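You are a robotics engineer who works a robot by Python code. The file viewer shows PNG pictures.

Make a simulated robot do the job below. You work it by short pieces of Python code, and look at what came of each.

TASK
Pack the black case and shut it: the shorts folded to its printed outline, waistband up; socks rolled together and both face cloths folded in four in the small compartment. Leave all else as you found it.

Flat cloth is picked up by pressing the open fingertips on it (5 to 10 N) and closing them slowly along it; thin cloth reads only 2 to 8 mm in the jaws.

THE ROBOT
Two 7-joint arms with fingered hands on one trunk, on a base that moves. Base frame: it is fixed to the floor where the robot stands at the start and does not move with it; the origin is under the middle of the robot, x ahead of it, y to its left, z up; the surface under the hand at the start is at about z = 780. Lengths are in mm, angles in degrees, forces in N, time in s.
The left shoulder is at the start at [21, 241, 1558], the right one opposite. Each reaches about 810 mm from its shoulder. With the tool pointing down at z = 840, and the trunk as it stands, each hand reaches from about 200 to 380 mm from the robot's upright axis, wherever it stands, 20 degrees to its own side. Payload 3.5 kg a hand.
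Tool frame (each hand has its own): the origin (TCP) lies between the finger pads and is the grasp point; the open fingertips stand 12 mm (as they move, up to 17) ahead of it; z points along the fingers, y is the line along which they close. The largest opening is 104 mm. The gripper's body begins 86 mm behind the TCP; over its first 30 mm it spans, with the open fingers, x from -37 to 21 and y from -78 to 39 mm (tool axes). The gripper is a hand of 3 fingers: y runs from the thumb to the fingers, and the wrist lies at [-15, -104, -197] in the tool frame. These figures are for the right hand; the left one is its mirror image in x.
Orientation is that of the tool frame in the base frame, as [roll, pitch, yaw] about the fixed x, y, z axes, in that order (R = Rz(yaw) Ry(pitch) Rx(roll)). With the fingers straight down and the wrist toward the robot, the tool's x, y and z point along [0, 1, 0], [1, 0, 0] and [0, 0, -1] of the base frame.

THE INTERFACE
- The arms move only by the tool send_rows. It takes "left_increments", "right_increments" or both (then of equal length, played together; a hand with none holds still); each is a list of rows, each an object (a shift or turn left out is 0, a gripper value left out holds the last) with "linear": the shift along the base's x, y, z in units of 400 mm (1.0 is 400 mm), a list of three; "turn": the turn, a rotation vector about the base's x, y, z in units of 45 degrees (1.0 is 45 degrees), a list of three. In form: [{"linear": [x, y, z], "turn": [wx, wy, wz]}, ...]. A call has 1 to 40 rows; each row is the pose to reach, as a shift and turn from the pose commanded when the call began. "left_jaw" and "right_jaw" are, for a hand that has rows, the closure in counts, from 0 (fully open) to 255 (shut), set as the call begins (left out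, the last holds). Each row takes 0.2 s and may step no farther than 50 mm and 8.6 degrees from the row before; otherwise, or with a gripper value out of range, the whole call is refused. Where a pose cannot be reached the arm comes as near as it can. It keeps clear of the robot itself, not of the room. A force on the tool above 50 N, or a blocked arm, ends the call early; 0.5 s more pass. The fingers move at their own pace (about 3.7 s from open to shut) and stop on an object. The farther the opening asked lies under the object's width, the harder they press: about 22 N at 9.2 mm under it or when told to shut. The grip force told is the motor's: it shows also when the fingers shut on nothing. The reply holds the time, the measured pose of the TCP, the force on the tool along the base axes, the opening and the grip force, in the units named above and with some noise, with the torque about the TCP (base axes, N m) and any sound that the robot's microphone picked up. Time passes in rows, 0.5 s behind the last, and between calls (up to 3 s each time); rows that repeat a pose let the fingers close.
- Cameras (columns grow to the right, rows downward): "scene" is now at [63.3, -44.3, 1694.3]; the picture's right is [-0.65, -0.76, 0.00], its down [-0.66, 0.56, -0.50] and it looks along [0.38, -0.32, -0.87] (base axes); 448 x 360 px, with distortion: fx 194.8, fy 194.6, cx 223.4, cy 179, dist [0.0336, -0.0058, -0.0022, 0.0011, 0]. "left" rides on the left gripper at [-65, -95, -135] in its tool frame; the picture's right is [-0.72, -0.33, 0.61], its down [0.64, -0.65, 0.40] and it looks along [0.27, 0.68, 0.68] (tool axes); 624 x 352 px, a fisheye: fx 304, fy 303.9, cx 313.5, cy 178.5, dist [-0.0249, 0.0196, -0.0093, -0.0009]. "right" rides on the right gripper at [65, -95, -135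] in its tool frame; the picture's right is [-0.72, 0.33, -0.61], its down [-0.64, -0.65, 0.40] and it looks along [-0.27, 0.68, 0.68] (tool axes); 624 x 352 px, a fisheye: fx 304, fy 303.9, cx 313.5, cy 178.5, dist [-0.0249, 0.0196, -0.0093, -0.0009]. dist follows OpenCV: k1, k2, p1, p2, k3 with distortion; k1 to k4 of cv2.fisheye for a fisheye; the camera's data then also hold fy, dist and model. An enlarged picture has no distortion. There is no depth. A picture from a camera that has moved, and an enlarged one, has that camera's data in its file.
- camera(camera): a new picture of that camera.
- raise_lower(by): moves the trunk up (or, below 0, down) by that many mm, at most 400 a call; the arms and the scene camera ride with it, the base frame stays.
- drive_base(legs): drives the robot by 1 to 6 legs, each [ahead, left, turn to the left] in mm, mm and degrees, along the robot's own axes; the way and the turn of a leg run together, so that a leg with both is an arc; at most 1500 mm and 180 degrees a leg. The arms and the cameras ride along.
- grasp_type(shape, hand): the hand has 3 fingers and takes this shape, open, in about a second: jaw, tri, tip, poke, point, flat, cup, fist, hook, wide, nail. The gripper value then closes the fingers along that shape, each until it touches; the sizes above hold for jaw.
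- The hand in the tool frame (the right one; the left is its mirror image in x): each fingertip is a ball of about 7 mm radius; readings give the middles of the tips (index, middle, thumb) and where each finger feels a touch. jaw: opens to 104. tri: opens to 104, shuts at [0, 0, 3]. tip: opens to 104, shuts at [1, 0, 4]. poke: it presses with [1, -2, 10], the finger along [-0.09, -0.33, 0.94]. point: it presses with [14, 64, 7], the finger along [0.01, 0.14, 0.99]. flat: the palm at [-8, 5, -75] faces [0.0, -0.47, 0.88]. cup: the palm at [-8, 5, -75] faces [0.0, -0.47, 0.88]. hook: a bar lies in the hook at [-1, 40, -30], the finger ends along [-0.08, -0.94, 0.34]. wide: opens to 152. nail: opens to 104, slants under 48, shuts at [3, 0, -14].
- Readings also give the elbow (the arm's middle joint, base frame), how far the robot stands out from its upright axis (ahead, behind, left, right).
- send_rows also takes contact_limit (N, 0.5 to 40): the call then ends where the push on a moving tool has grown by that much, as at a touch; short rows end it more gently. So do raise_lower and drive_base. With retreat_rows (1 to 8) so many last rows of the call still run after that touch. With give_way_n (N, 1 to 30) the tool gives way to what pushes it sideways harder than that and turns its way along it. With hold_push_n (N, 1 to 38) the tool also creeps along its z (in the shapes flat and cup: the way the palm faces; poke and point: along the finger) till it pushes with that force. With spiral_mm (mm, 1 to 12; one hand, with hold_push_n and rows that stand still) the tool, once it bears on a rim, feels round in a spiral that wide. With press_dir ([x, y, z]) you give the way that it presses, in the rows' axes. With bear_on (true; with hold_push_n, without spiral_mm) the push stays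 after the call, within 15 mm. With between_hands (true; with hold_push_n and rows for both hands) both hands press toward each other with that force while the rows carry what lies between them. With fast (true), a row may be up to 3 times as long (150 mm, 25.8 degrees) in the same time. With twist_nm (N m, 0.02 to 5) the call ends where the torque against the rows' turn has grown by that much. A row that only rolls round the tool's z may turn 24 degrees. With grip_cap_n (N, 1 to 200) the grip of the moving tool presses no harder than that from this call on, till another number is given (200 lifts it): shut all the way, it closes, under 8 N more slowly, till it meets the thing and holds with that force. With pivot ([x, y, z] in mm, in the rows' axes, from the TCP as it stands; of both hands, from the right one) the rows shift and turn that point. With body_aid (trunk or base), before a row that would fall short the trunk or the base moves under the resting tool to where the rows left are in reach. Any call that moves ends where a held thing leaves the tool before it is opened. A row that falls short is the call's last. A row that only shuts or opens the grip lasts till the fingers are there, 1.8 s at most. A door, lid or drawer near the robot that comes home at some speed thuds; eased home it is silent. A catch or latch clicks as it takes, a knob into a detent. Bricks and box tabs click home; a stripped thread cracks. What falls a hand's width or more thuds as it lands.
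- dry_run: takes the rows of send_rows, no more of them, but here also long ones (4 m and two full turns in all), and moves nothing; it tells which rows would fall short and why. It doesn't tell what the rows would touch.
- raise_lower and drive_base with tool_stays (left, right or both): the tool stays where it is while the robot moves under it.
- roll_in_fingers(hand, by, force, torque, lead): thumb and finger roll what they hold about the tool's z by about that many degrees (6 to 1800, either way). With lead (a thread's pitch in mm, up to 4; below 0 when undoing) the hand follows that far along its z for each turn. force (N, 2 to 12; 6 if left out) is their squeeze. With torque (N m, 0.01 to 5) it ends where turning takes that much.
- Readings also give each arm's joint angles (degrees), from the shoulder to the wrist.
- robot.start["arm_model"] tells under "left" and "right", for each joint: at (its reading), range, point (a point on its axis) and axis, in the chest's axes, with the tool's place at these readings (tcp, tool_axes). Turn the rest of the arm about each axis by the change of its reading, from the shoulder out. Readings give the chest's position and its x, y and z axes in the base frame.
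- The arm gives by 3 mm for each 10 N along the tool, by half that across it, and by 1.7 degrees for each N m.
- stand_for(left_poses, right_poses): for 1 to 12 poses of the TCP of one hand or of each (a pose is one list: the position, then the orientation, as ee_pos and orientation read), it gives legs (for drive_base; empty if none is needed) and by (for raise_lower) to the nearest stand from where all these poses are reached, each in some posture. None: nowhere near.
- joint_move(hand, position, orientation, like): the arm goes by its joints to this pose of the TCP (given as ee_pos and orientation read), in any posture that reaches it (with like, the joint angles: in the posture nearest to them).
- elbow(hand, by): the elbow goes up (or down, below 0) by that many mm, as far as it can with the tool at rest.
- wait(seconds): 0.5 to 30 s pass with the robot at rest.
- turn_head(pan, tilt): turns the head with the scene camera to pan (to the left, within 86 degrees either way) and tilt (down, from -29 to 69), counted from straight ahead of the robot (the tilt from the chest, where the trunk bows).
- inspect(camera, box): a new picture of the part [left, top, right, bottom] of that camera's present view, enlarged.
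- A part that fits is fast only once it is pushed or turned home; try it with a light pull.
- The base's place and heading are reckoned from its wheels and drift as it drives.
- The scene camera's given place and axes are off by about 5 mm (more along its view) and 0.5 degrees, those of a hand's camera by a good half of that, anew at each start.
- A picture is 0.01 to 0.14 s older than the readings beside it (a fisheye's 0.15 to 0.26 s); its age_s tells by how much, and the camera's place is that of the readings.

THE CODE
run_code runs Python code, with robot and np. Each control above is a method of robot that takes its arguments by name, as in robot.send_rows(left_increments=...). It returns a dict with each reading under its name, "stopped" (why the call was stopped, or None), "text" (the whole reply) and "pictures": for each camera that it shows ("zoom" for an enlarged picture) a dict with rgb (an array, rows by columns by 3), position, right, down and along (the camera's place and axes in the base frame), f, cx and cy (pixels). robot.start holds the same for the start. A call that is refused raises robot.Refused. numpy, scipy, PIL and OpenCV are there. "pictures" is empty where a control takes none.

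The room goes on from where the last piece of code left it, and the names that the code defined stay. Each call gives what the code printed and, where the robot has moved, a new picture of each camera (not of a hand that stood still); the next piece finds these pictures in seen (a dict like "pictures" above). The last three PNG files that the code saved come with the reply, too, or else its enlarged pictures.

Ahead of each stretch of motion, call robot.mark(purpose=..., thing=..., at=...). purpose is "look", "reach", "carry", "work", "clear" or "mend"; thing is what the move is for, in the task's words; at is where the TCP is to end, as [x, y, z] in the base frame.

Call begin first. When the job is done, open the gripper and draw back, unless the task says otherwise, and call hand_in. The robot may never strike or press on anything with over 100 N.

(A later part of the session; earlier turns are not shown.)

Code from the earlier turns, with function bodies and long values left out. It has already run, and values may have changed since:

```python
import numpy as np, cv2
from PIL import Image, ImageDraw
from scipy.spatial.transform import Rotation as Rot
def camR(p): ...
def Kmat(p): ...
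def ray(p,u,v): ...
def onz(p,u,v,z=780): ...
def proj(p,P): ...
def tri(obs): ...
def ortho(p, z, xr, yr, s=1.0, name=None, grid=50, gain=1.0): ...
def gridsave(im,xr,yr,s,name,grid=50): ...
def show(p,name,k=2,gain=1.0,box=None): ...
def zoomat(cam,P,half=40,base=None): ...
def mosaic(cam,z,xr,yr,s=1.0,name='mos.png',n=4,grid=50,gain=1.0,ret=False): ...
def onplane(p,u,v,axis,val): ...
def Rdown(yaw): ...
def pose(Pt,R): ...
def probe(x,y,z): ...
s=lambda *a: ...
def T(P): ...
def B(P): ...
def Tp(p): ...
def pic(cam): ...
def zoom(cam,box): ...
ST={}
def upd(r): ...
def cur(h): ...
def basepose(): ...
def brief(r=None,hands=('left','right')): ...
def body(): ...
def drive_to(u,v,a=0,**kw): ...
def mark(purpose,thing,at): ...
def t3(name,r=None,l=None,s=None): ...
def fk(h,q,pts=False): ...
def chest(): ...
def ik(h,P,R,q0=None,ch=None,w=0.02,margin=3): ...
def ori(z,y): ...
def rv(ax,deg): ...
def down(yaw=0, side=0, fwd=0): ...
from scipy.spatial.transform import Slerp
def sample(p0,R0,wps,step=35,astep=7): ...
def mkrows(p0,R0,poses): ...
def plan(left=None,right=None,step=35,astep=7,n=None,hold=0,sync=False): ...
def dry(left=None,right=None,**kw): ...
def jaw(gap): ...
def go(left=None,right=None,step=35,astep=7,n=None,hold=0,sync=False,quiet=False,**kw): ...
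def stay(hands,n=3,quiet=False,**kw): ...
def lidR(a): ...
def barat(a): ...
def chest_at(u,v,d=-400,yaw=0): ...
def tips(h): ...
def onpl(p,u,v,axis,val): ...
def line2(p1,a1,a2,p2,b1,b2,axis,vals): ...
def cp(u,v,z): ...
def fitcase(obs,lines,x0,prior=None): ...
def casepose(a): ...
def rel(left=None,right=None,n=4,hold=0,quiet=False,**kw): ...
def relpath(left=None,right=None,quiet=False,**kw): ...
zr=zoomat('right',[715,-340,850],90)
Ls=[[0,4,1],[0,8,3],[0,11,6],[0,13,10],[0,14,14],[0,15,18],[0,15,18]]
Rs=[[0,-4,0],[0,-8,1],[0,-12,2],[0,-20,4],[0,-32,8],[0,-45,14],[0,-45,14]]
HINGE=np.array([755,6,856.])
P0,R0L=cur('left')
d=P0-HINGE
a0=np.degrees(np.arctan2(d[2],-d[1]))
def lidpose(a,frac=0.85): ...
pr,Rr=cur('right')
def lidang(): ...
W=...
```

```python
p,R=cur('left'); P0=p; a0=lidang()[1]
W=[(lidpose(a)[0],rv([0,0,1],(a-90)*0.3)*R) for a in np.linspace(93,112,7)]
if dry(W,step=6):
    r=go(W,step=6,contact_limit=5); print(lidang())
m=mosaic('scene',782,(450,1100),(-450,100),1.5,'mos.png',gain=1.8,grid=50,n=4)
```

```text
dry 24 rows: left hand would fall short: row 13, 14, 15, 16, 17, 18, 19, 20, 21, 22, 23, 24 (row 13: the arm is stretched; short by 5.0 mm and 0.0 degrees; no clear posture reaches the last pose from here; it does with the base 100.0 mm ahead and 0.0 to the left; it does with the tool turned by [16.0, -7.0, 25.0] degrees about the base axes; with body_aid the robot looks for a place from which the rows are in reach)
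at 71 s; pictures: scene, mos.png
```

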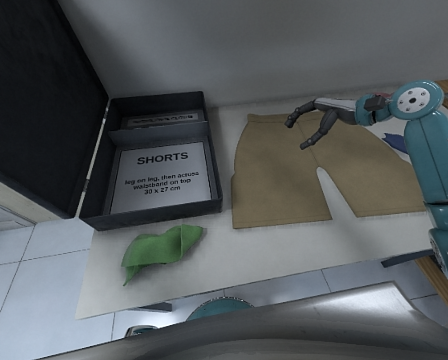

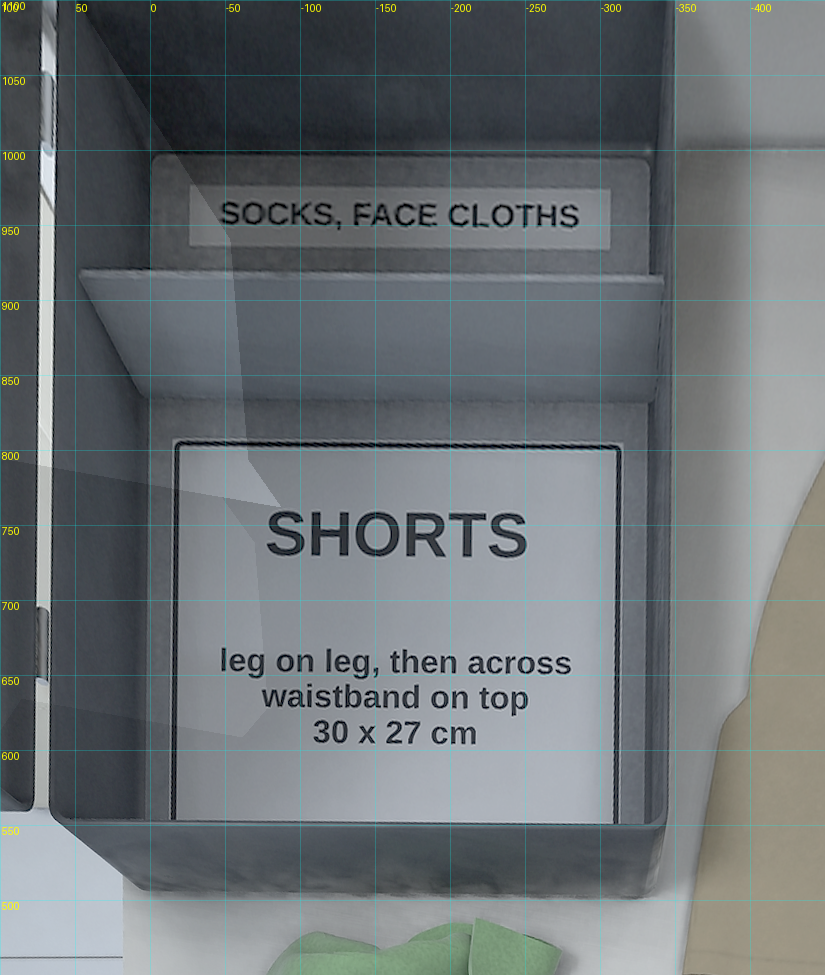

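```python
W=[(lidpose(a)[0]+[-(a-90)*0.8,0,0],rv([0,0,1],(a-90)*0.8)*rv([1,0,0],(a-90)*0.2)*R) for a in np.linspace(92,108,7)]
if dry(W,step=6):
    r=go(W,step=6,contact_limit=5); print(lidang())
```

```text
dry 20 rows: every row is in reach
STOPPED: stopped in row 4 (left hand): the force on the tool changed by as much as was asked; the commanded pose now lies on the row's line, as far along as the tool got
left [ 753.9   17.9 1225.4] z [ 55 -67 -50] y [ -6 -63  77] F [-1.   1.2  2. ] gap 0.0 g 20.1 q [ 88  39 -22  45 124 -81 -84] elb [ 423.   138.6 1133. ]
(369.6, 91.8)
at 72 s; pictures: scene, left
```

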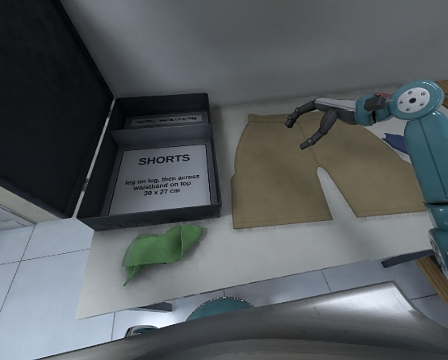

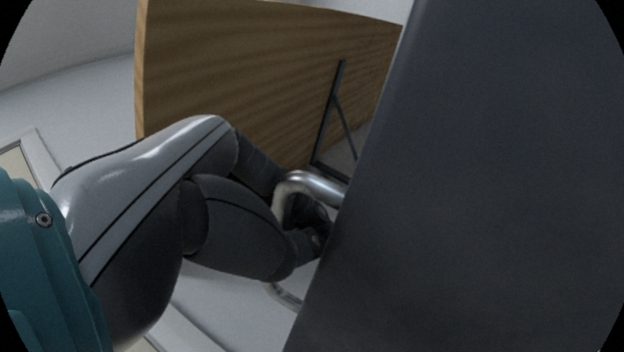

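```python
m=mosaic('scene',782,(450,1100),(-450,100),1.2,'mos.png',gain=1.8,grid=50,n=4)
zl=zoom('left',[230,120,400,330]); show(zl,'a.png',1.2,1.6)
zr=zoom('right',[0,0,260,200]); show(zr,'b.png',1.4,2)
for q in [(78,215),(0,172),(113,97),(62,0)]: print(q,onpl(pic('scene'),*q,0,505),onpl(pic('scene'),*q,0,995))
```

```text
(78, 215) [505.   -2.5 885.8] [995.  585.7  53.1]
(0, 172) [ 505.    14.8 1050.8] [995.  637.8 549.8]
(113, 97) [ 505.  -198.5 1157.6] [995.   -4.5 871.5]
(62, 0) [ 505.  -197.5 1246.1] [ 995.    -1.7 1138.2]
at 72 s; pictures: mos.png, a.png, b.png
```

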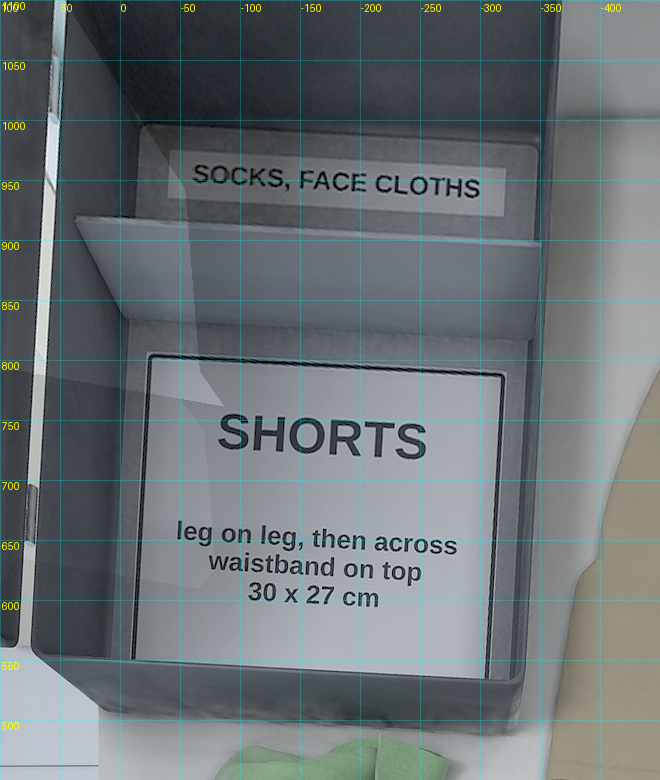

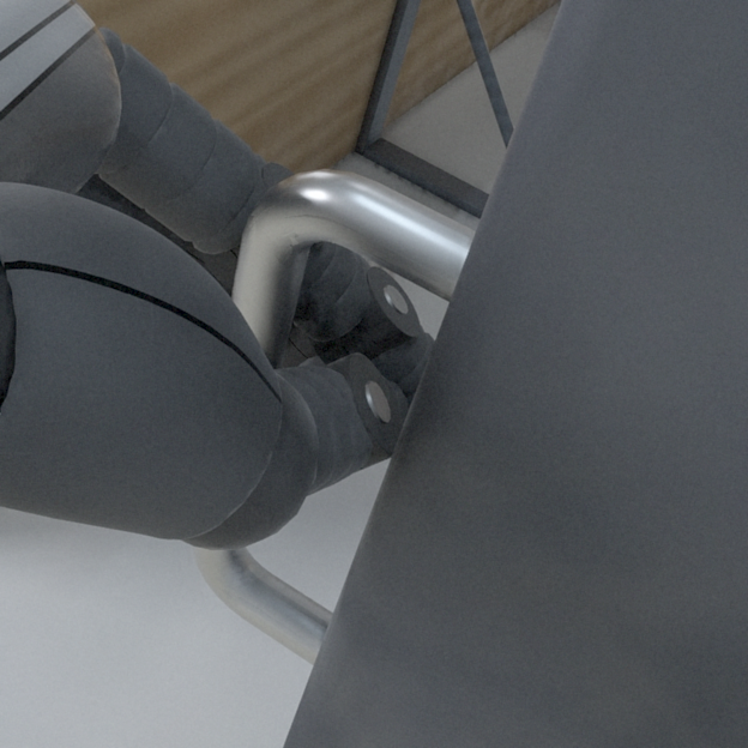

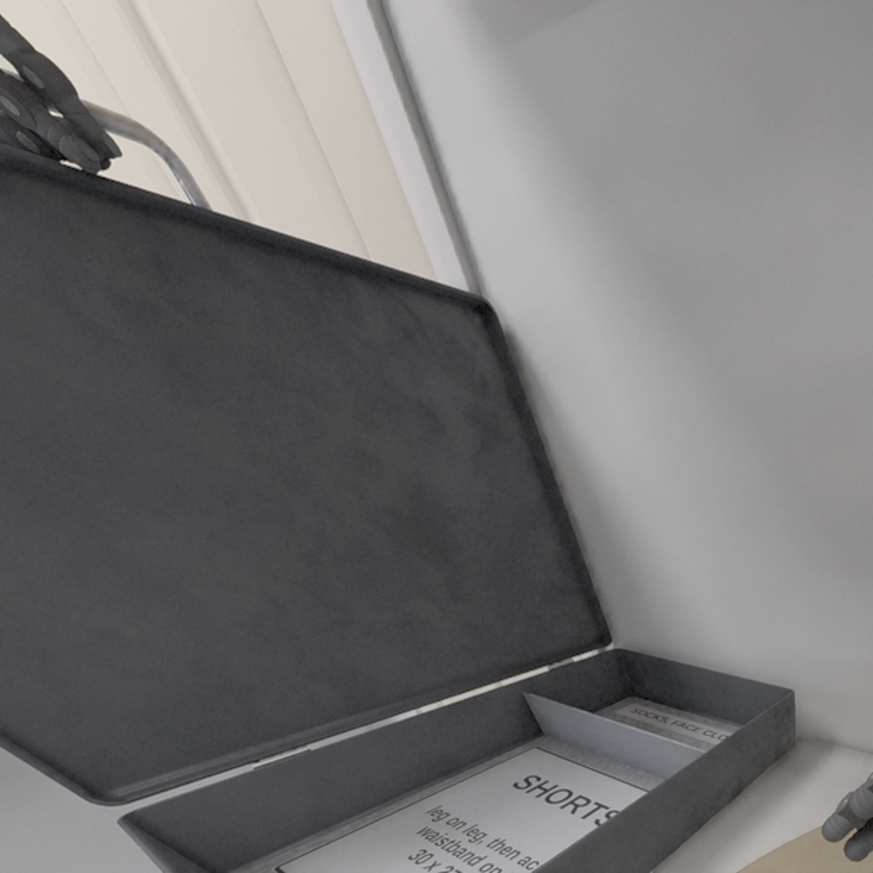

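```python
p,R=cur('left'); P0=p; a0=lidang()[1]; P0[2]+=3
W=[(lidpose(a)[0]+[-(a-a0)*0.5,0,0],rv([0,0,1],(a-a0)*0.85)*rv([1,0,0],(a-a0)*0.2)*R) for a in np.linspace(94,108,7)]
if dry(W,step=6):
    r=go(W,step=6,contact_limit=4.5); print(lidang())
zl=zoom('left',[230,120,400,330]); show(zl,'a.png',1,1.6)
```

```text
dry 18 rows: every row is in reach
STOPPED: stopped in row 3 (left hand): the force on the tool changed by as much as was asked; the commanded pose now lies on the row's line, as far along as the tool got
  > left_touch: [[-7.9, 8.8, -29.8], -, [0.6, -2.6, 3.4]]
left [ 753.5   22.7 1228. ] z [ 57 -65 -50] y [ -4 -63  77] F [ 0.  -0.5  4.7] gap 0.0 g 2.6 q [ 87  40 -22  47 123 -79 -82] elb [ 419.9  143.  1130. ]
(372.4, 92.6)
at 74 s; pictures: scene, left, a.png
```

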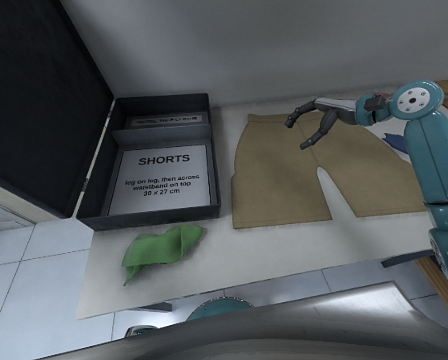

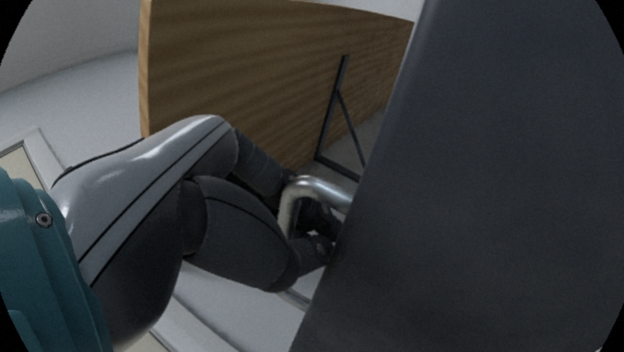

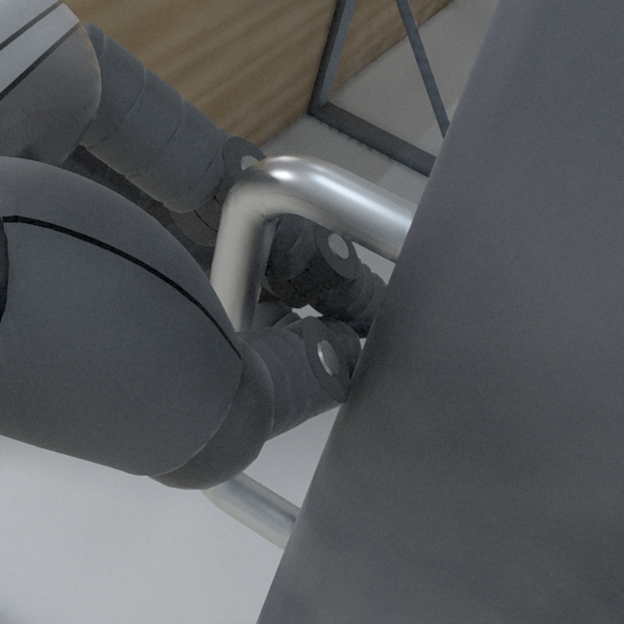

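```python
print(ST['left_fingertips'])
p,R=cur('left'); P0=p.copy(); a0=lidang()[1]; P0[2]+=7
W=[(lidpose(a)[0]+[-(a-a0)*0.3,0,0],rv([0,0,1],(a-a0)*0.7)*rv([1,0,0],(a-a0)*0.1)*R) for a in np.linspace(93,103,6)]
if dry(W,step=7):
    r=go(W,step=7,hold=2); print(lidang())
zl=zoom('left',[230,120,400,330]); show(zl,'a.png',1,1.6)
for q in [(78,215),(0,172)]: pass
```

```text
[[-8.3, 4.2, 5.0], [11.8, 5.8, 4.0], [1.8, -2.3, 0.3]]
dry 11 rows: every row is in reach
  > left_touch: [[-4.3, 6.1, -23.7], [12.2, 9.1, 1.6], [2.1, -1.4, -21.3]]
left [ 750.2   88.9 1222.7] z [ 64 -57 -52] y [  4 -65  76] F [-4.7 -1.8 -2.3] gap 0.0 g 19.7 q [ 88  44 -20  44 120 -81 -84] elb [ 403.2  162.9 1137. ]
(376.0, 102.7)
at 77 s; pictures: scene, left, a.png
```

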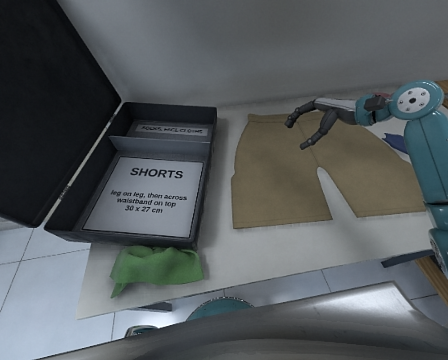

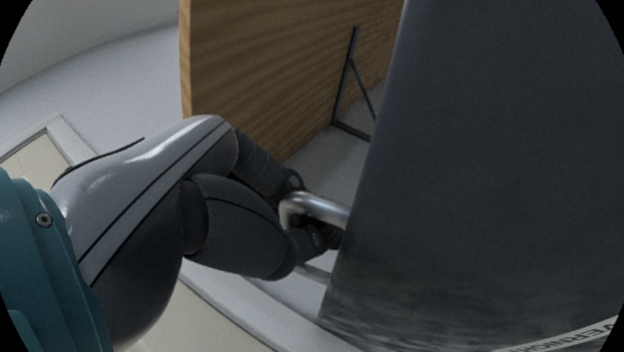

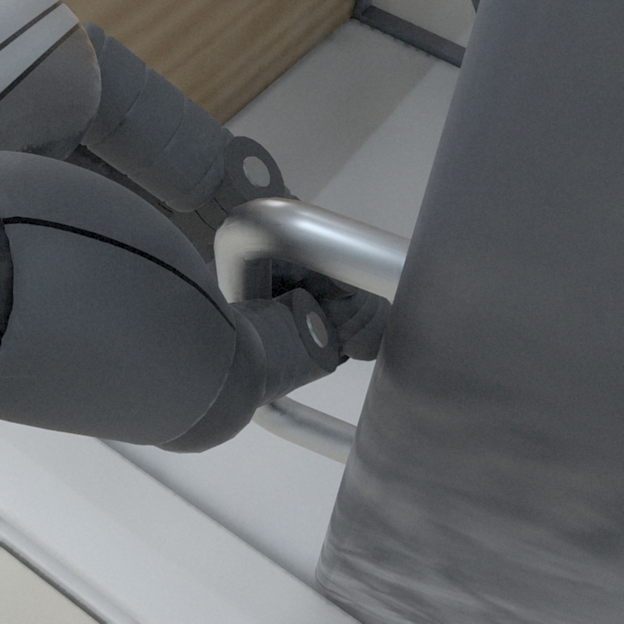

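```python
m=mosaic('scene',782,(330,1100),(-450,200),1.1,'mos.png',gain=1.8,grid=50,n=4)
zr=zoom('right',[40,0,260,160]); show(zr,'b.png',1.4,1.8)
zs=zoom('scene',[30,0,180,120]); show(zs,'a.png',2,1.6)
```

```text
at 77 s; pictures: mos.png, b.png, a.png
```

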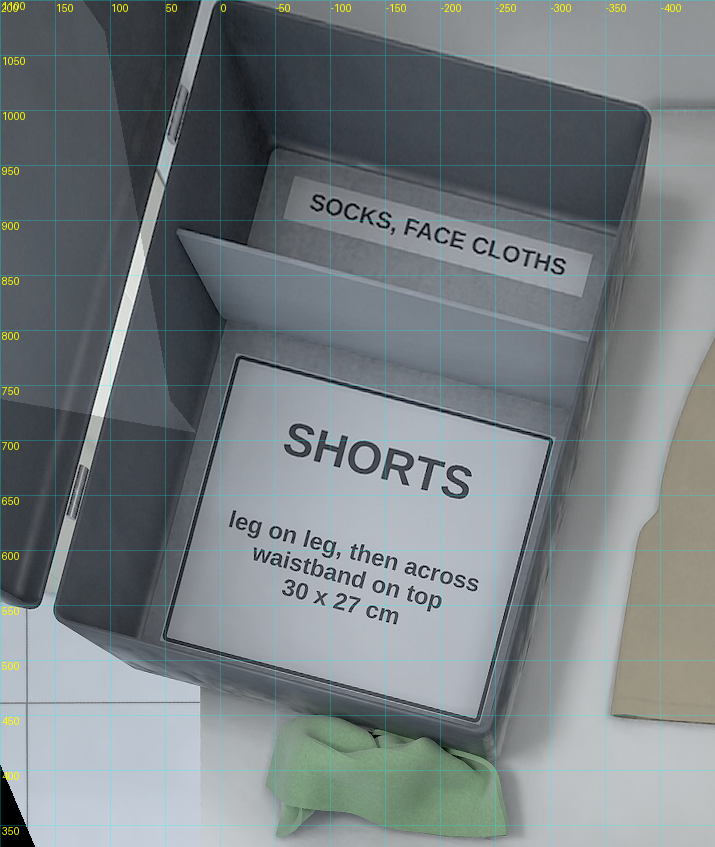

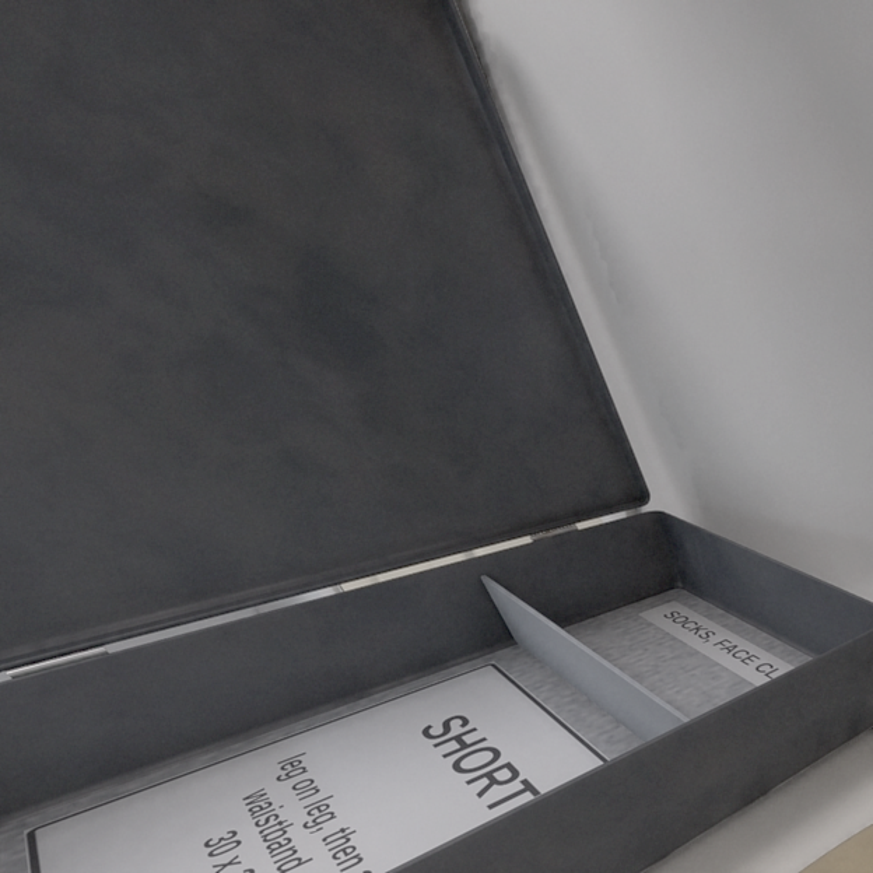

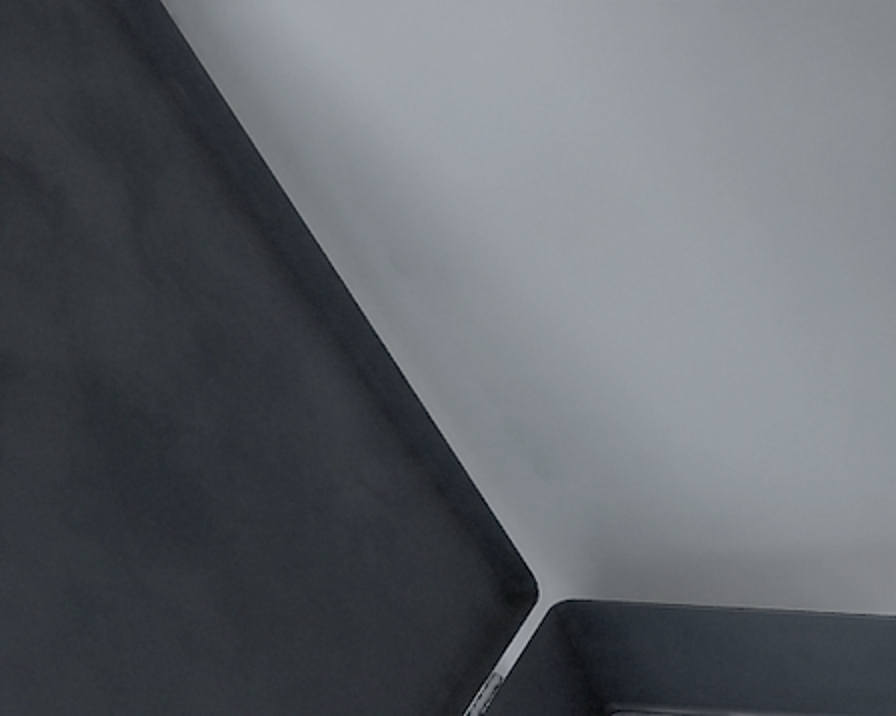

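```python
ps=pic('scene'); zs=zoom('scene',[150,190,230,254])
ortho(zs,856,(380,560),(-330,-150),4,'a.png',gain=2,grid=20)
GW=np.array([467,-276,842.]); RW=down(75)
pr,Rr=cur('right')
Rw=[([560,-430,940],Slerp([0,1],Rot.concatenate([Rr,RW]))(0.6)),(GW+[5,-10,65],RW),(GW+[0,0,40],RW)]
if dry(None,Rw):
    mark('mend','black case',GW)
    go(None,Rw,right_jaw=jaw(40))
    zr=zoomat('right',GW,80); show(zr,'b.png',1.2,2)
```

```text
dry 13 rows: every row is in reach
  > left_touch: [[-6.1, -1.9, 0.8], [13.1, 10.4, 1.0], [2.0, -1.1, -21.8]]
right [ 466.3 -276.4  881.6] z [   0    0 -100] y [26 97  0] F [ 0.7 -0.7  1.1] gap 38.8 g 0.0 q [ 46  20 -50 125  51 -89  -1] elb [ 368.4 -603.2  932. ]
at 80 s; pictures: scene, right, a.png, b.png
```

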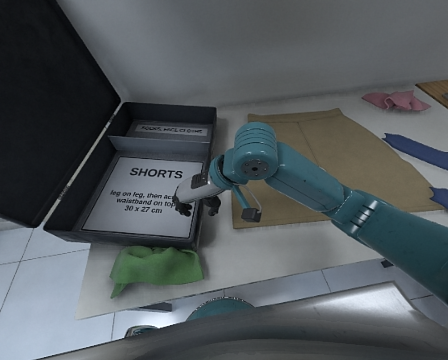

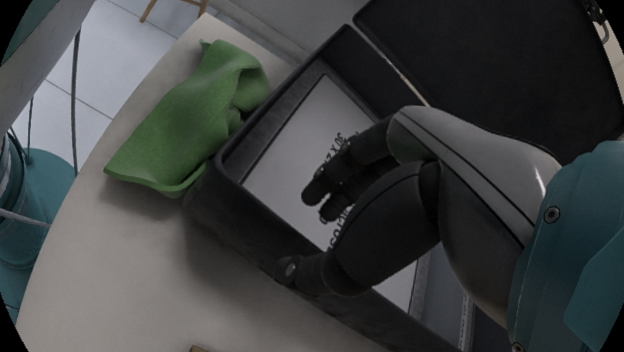

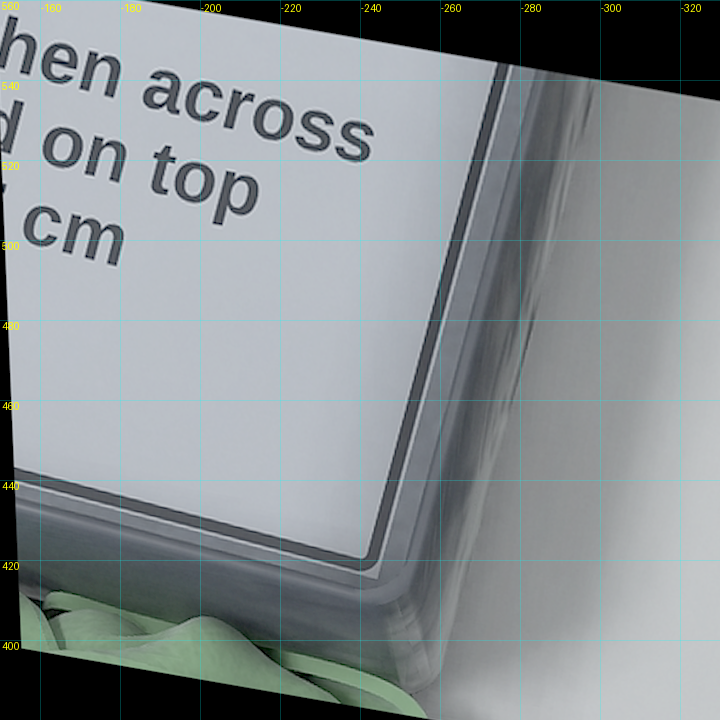

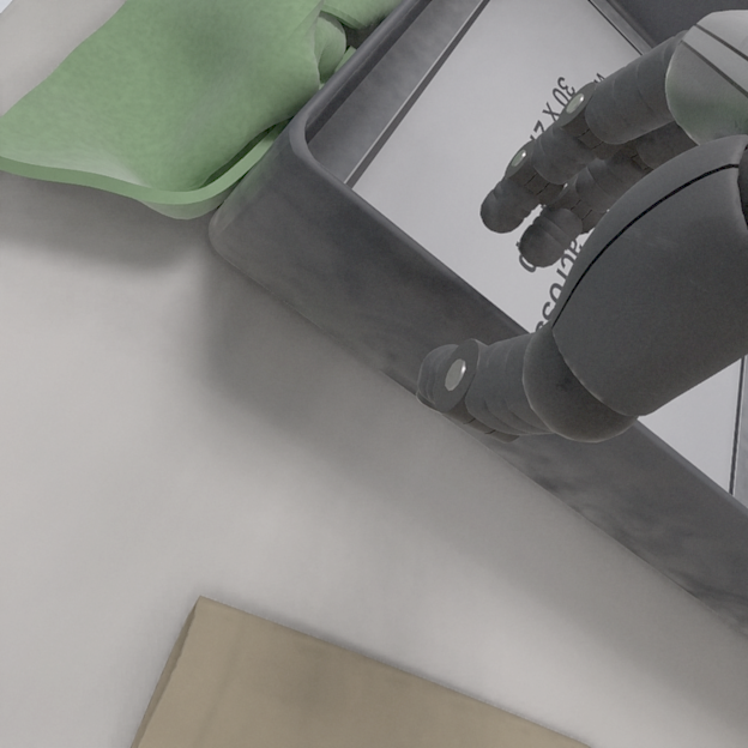

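```python
a=onz(zr,312/1.2,168/1.2,856); b=onz(zr,740/1.2,505/1.2,856); print(a,b, np.interp(467,[a[0],b[0]],[a[1],b[1]]))
GW=np.array([467,-269,843.])
go(None,[(GW+[0,0,22],RW),(GW,RW)],step=10,right_jaw=jaw(28),quiet=True)
r=stay('right',5,right_jaw=255,grip_cap_n=15)
PIV=np.array([804,-1,0.])
def about(p,R,a,piv=PIV): Rz=rv([0,0,1],a); return (piv+Rz.apply(p-piv),Rz*R)
pr,Rr=cur('right'); pl,Rl=cur('left')
Rw=[about(pr,Rr,a) for a in np.linspace(1.5,14.5,8)]
Lw=[(about(pl,Rl,a)[0],Rl) for a in np.linspace(1.5,14.5,8)]
print(Rw[-1][0],Lw[-1][0])
if dry(Lw,Rw,step=8):
    go(Lw,Rw,step=8)
    m=mosaic('scene',782,(330,1100),(-450,200),1.0,'mos.png',gain=1.8,grid=50,n=3)
```

```text
[ 415.9 -248.1  856. ] [ 608.9 -296.6  856. ] -260.9235137848845
  > left_touch: [[-2.7, 5.7, -22.2], [12.1, 8.8, 2.3], [1.7, -1.2, -20.3]]
  > right_touch: [[5.9, 1.4, 2.7], [-12.0, 2.0, 4.0], [0.2, -2.0, 2.8]]
right [ 467.6 -269.2  843.1] z [   0    1 -100] y [26 96  1] F [-0.9  0.6  0.5] gap 1.2 g 14.7 q [ 42  20 -53 122  47 -82  -4] elb [ 350.4 -605.1  919. ]
[ 545.4 -344.9  843.1] [ 729.9   72.7 1222.5]
dry 14 rows: every row is in reach
  > left_touch: [[-5.5, 7.8, -25.4], -, [2.1, -0.6, -20.8]]
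  > right_touch: [[5.1, 1.5, 3.2], [-12.4, 2.4, 4.4], [-1.8, -2.3, 1.5]]
left [ 731.3   72.4 1222.5] z [ 65 -56 -52] y [  5 -65  76] F [-1.6 -3.1 -3. ] gap 0.0 g 20.4 q [ 78  48 -17  60 122 -74 -77] elb [ 383.4  177.9 1108. ]
right [ 545.5 -343.3  843.6] z [   0    1 -100] y [  1 100   1] F [ 0.1  4.1 -0.3] gap 0.6 g 15.0 q [ 50  27 -46 104  72 -81 -36] elb [ 375.4 -643.6  958. ]
at 87 s; pictures: scene, right, left, mos.png
```

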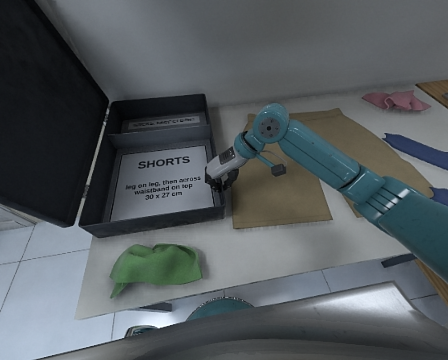

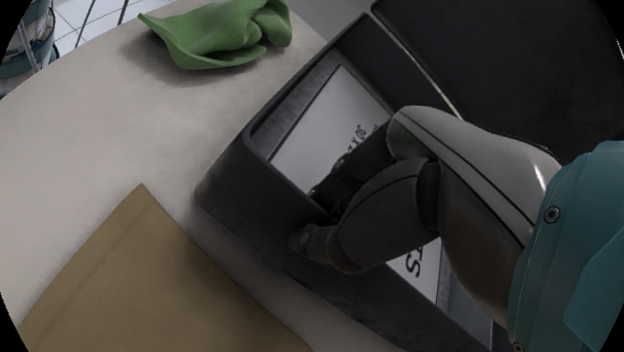

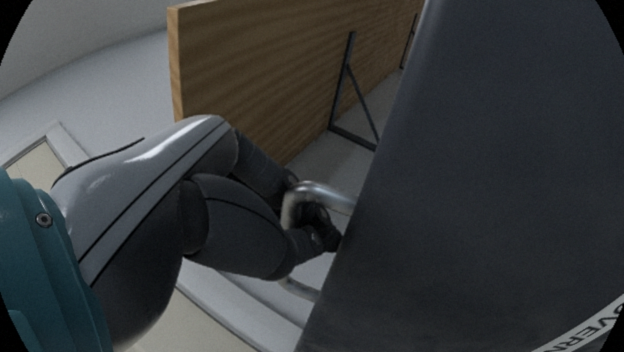

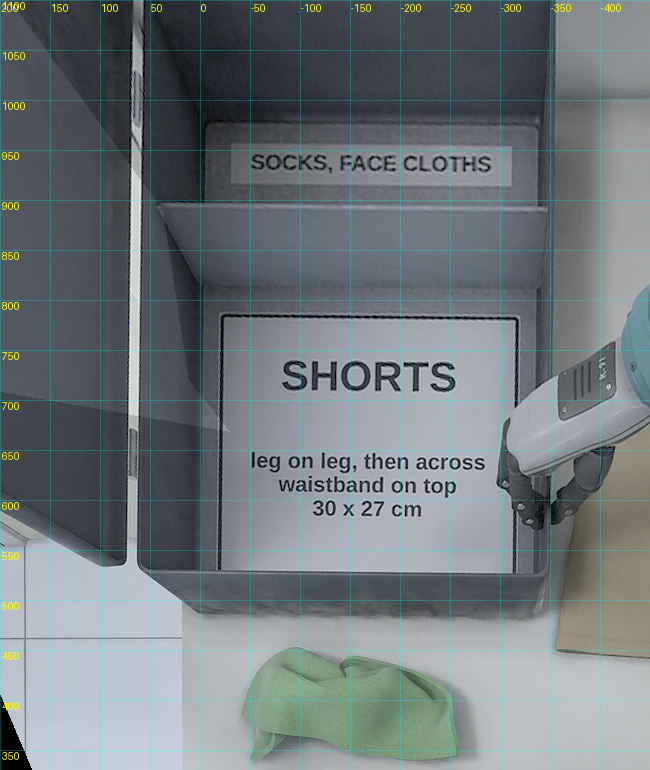

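```python
mark('clear','lid of the black case',[700,125,1250])
pl,Rl=cur('left'); LIDGRIP=(pl.copy(),Rl)
stay('left',3,left_jaw=jaw(24),quiet=True)
r=go([(pl+[-8,14,8],Rl),(pl+[-22,42,24],Rl)],step=6,contact_limit=6)
zl=zoom('left',[230,120,400,330]); show(zl,'a.png',1,1.6)
```

```text
> right_touch: [[7.9, 0.4, 2.8], [-11.2, -0.1, 4.1], [-0.3, -3.7, 3.2]]
left [ 711.3  116.9 1239.3] z [ 64 -56 -52] y [  5 -65  76] F [-1.   1.9  2.6] gap 22.9 g 0.0 q [ 84  51 -16  51 122 -82 -78] elb [ 378.5  186.1 1130. ]
at 93 s; pictures: scene, left, a.png
```

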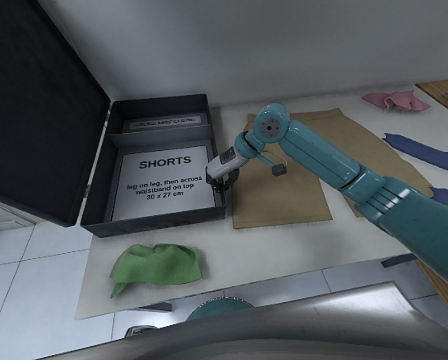

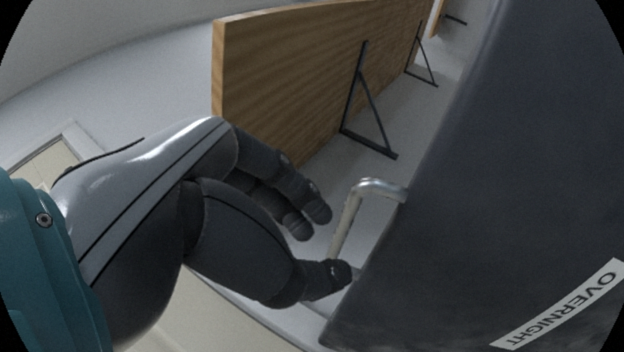

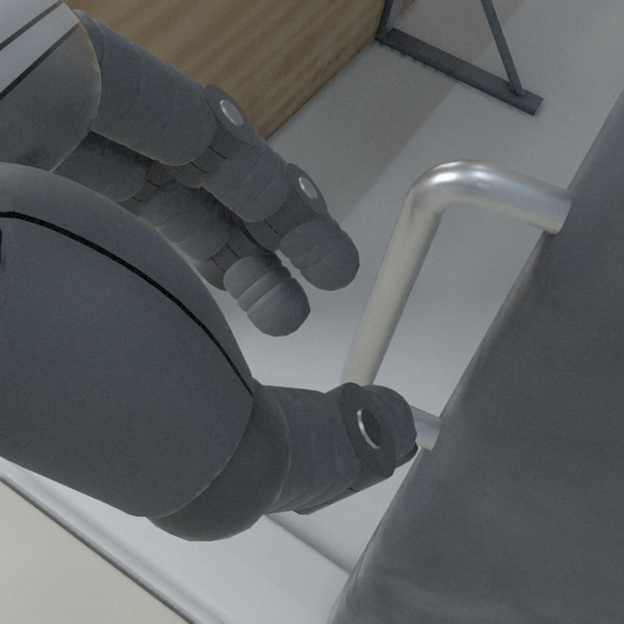

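```python
zr=zoom('right',[0,0,180,150]); show(zr,'a.png',1.4,1.5)
bu,bv,_=basepose()
# side view: rectify onto my mid plane
us=np.arange(-150,500,1.); zz=np.arange(1200,300,-1.)
U,Z=np.meshgrid(us,zz); P=np.stack([U.ravel(),np.full(U.size,bv),Z.ravel()],1)
uv=proj(zr,P).astype(np.float32).reshape(U.shape+(2,)); im=cv2.remap(np.ascontiguousarray(zr['rgb']),uv[...,0],uv[...,1],cv2.INTER_LINEAR)
I=Image.fromarray(im); D=ImageDraw.Draw(I)
for u in range(-100,500,100): D.line([(u+150,0),(u+150,900)],fill='cyan'); D.text((u+152,2),str(u),fill='yellow')
for z in range(300,1200,100): D.line([(0,1200-z),(650,1200-z)],fill='cyan'); D.text((2,1200-z),str(z),fill='yellow')
I.save('b.png'); print(zr['position'])
```

```text
[ 479.6 -440.1  977.5]
at 93 s; pictures: a.png, b.png
```

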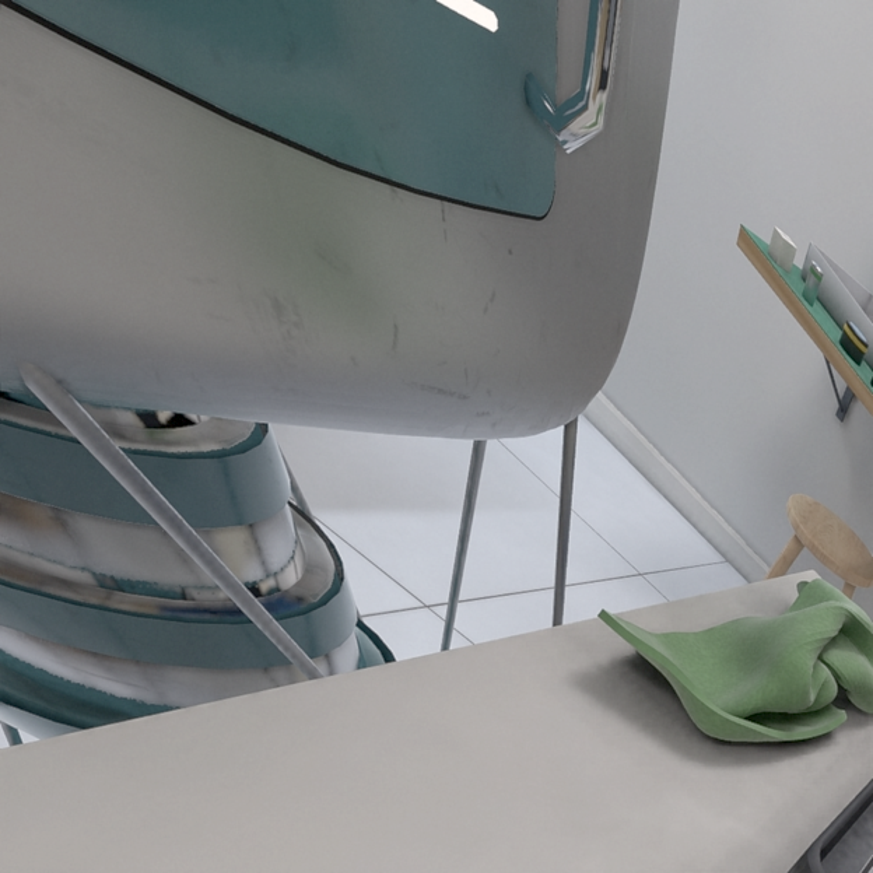

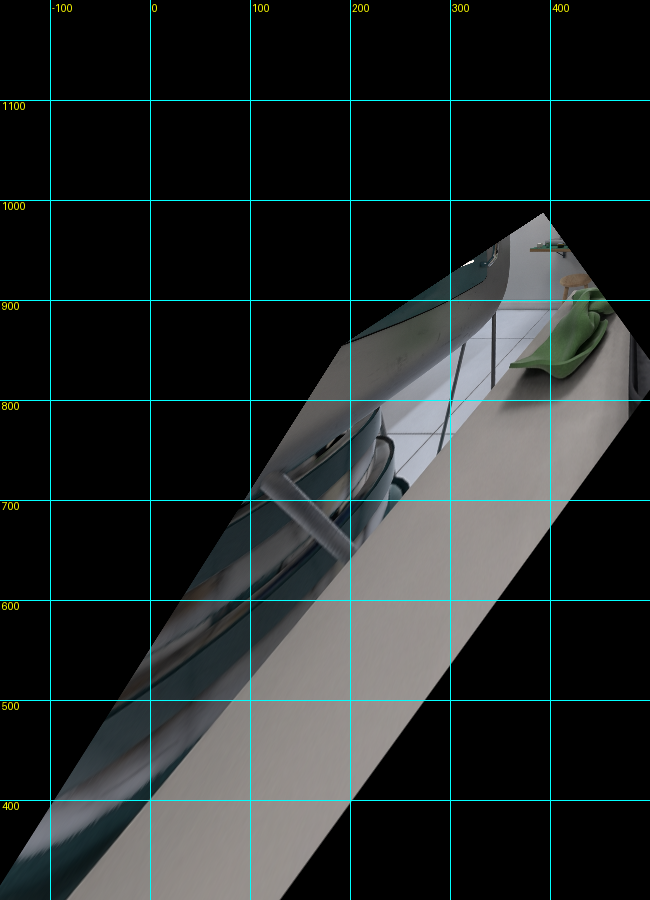

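```python
h4=r'''
def boxd(P,lo,hi):
    d=np.maximum(np.maximum(np.array(lo)-P,P-np.array(hi)),0); return np.linalg.norm(d,axis=-1)
LIDA=100.
def obst(P):
    Q=rv([1,0,0],LIDA).apply(P-np.array([0,5,856.]))
    return {'lid':boxd(Q,[485,-346,0],[982,0,31]),'handle':boxd(Q,[678,-382,10],[790,-346,21]),'case':boxd(P,[485,-342,778],[982,3,856]),
            'table':boxd(P,[315,-1335,690],[1010,20,778]),'shelf':boxd(P,[655,-2000,1426],[1010,0,1450]),'wall':1006-P[:,0],
            'desk':boxd(P,[-400,-2000,0],[1010,-1330,830]),'bracket':boxd(P,[800,-450,1260],[1010,-420,1426])}
def armpts(h,P,R,pts):
    sg=1 if h=='right' else -1
    el,wr=pts[3],pts[5]; sh=pts[1]; out=[]
    for t in np.linspace(0,1,6): out+=[(sh+(el-sh)*t,58,'upper'),(el+(wr-el)*t,50,'fore')]
    for c,r_,n in (([-8,-60,-140],45,'hand'),([-3,-20,-95],36,'palm'),([0,25,-60],26,'knuckle'),([0,-48,-55],20,'thumb'),([65,-95,-135],26,'cam')):
        out.append((P+R.apply([c[0]*sg,c[1],c[2]]),r_,n))
    return out
def check(h,poses,ch=None,q=None,every=1,verbose=False):
    best={}; emax=0
    for i,(P,R) in enumerate(poses):
        if i%every and i!=len(poses)-1: continue
        q,e,ea,pts=ik(h,P,R,q,ch); emax=max(emax,e+ea*3)
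        if verbose: print(i,np.round(P),np.round(q).astype(int),round(e,1),round(ea,1),'el',np.round(pts[3]),'wr',np.round(pts[5]))
        A=armpts(h,np.array(P,float),R,pts); X=np.array([a[0] for a in A]); rr=np.array([a[1] for a in A])
        for k,d in obst(X).items():
            j=np.argmin(d-rr)
            if k not in best or d[j]-rr[j]<best[k][0]: best[k]=(round(float(d[j]-rr[j])),A[j][2],i)
    print(h,'ikerr %.0f'%emax,{k:v for k,v in best.items() if v[0]<60},'q',np.round(q).astype(int))
    return q
def chk(left=None,right=None,every=2,verbose=False,**kw):
    rows,PP=plan(left,right,**kw)
    for h in PP: check(h,PP[h],every=every,verbose=verbose)
    return dry(left,right,**kw)
def mix(R1,R2,f): return Slerp([0,1],Rot.concatenate([R1,R2]))(f)
'''
open('h4.py','w').write(h4); exec(h4)
pl,Rl=cur('left'); pr,Rr=cur('right')
RL1=down(-25,0,25)
Lw=[([620,120,1275],mix(Rl,RL1,0.08)),([560,20,1285],mix(Rl,RL1,0.25)),([545,-90,1230],mix(Rl,RL1,0.5)),([545,-170,1110],mix(Rl,RL1,0.8)),([545,-190,1000],RL1)]
Rw=[(pr+[0,0,45],Rr),([545,-420,940],mix(Rr,down(10,0,15),0.4)),([540,-520,980],down(10,0,15))]
chk(Lw,Rw,verbose=True,every=3)
```

```text
0 [ 681.  118. 1251.] [ 78  56 -13  63 124 -79 -71] 0.0 0.0 el [ 353.  205. 1119.] wr [ 558.  302. 1283.]
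3 [ 603.   91. 1278.] [ 62  69  -2  89 128 -67 -53] 0.0 0.0 el [ 283.  240. 1114.] wr [ 470.  267. 1319.]
6 [ 558.    6. 1278.] [ 52  80   3 115 121 -50 -27] 0.0 0.0 el [ 237.  255. 1137.] wr [ 415.  168. 1335.]
9 [ 546.  -82. 1234.] [ 68  69 -12 134  86 -57  14] 0.0 0.0 el [ 292.  238. 1120.] wr [ 392.   60. 1312.]
12 [ 545. -140. 1155.] [ 77  61 -35 141  64 -66  38] 13.2 1.8 el [ 340.  213. 1116.] wr [ 403.  -15. 1265.]
15 [ 545. -178. 1065.] [ 90  55 -68 141  44 -67  60] 27.9 3.1 el [ 376.  189. 1133.] wr [ 423.  -79. 1200.]
17 [ 545. -190. 1000.] [ 95  50 -89 141  28 -69  77] 25.1 2.2 el [ 395.  172. 1139.] wr [ 420. -107. 1139.]
left ikerr 37 {'lid': (30, 'fore', 17)} q [ 95  50 -89 141  28 -69  77]
0 [ 545. -345.  868.] [ 52  28 -45 106  73 -83 -33] 0.0 0.0 el [ 383. -644.  966.] wr [ 559. -450. 1065.]
3 [ 545. -370.  906.] [ 51  33 -39 115  71 -83 -21] 0.0 0.0 el [ 371. -671.  973.] wr [ 534. -481. 1100.]
6 [ 545. -405.  930.] [ 46  39 -32 125  67 -82  -7] 0.0 0.0 el [ 345. -702.  975.] wr [ 499. -516. 1118.]
9 [ 544. -438.  947.] [ 40  44 -24 133  60 -81   6] 0.0 0.0 el [ 318. -724.  976.] wr [ 464. -540. 1129.]
12 [ 543. -469.  959.] [ 34  47 -17 140  52 -83  19] 0.0 0.0 el [ 294. -737.  974.] wr [ 433. -554. 1135.]
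15 [ 541. -499.  972.] [ 31  46 -12 141  45 -88  27] 14.2 1.7 el [ 287. -736.  969.] wr [ 426. -565. 1142.]
17 [ 540. -520.  980.] [ 32  45  -9 141  41 -93  33] 24.4 2.8 el [ 289. -731.  965.] wr [ 425. -570. 1149.]
right ikerr 33 {'case': (46, 'knuckle', 0)} q [ 32  45  -9 141  41 -93  33]
dry 18 rows: left hand would fall short: row 13, 14, 15, 16, 17, 18 (row 13: joint 4 at its end (1 is at the shoulder); short by 12.0 mm and 1.0 degrees; the last pose is in reach with the trunk moved by 50.0 mm; with body_aid the robot looks for a place from which the rows are in reach) | right hand would fall short: row 16, 17, 18 (row 16: joint 4 at its end (1 is at the shoulder); short by 6.0 mm and 3.0 degrees; the last pose is in reach with the trunk moved by 50.0 mm; with body_aid the robot looks for a place from which the rows are in reach)
at 93 s; pictures: scene
```

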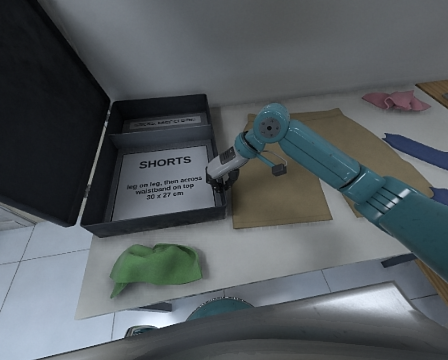

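```python
RL1=down(-55,0,10)
Lw=[([620,120,1275],mix(Rl,RL1,0.08)),([570,10,1285],mix(Rl,RL1,0.25)),([560,-110,1230],mix(Rl,RL1,0.5)),([550,-230,1100],mix(Rl,RL1,0.8)),([520,-300,950],RL1)]
Rw=[(pr+[0,0,45],Rr),([520,-430,925],Rr),([480,-600,940],down(85))]
if chk(Lw,Rw):
    mark('reach','socks',[455,-985,790])
    stay('right',2,right_jaw=jaw(55),grip_cap_n=200,quiet=True)
    go(Lw,Rw,left_jaw=jaw(55))
    r=drive_to(85,-975,0); brief(r); body()
    m,zs_=mosaic('scene',780,(250,1050),(-1500,-600),1.2,'mos.png',gain=1.4,grid=50,n=3,ret=True)
```

```text
left ikerr 0 {'lid': (2, 'fore', 14)} q [ 70  29 -66 128  48 -72  34]
right ikerr 0 {'case': (37, 'knuckle', 0)} q [ 24  70  -6 116 107 -85 -54]
dry 20 rows: every row is in reach
left [ 519.6 -300.3  949.8] z [ 10 -15 -98] y [ 57 -80  18] F [-0.   0.6  0.7] gap 52.7 g 0.1 q [ 72  30 -69 128  48 -70  36] elb [ 429.4   86.8 1040. ]
right [ 479.7 -600.2  940.6] z [   1    0 -100] y [  8 100   0] F [1.1 0.2 0. ] gap 55.2 g 0.1 q [ 25  72  -7 116 108 -83 -55] elb [ 233.  -808.6 1072. ]
left [ 506.1 -977.1  950.3] z [ 10 -15 -98] y [ 56 -81  18] F [0.  0.3 0.5] gap 52.7 g 0.0 q [ 72  30 -69 128  48 -70  36] elb [ 417.6 -589.1 1041. ]
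right [  464.6 -1276.9   940.2] z [   1    0 -100] y [  9 100   0] F [-0.2 -0.   0.1] gap 55.2 g 0.0 q [ 25  72  -8 116 108 -84 -55] elb [  216.8 -1483.4  1071. ]
base [  88.3 -956.    -0.1] chest [ 147.3 -957.1 1159.8] pitch 9.6 travel [-254.0, 500.0] out [470.0, 240.0, 440.0, 600.0] head [-9.9, 55.0] t 103.2
at 103 s; pictures: scene, right, left, mos.png
```

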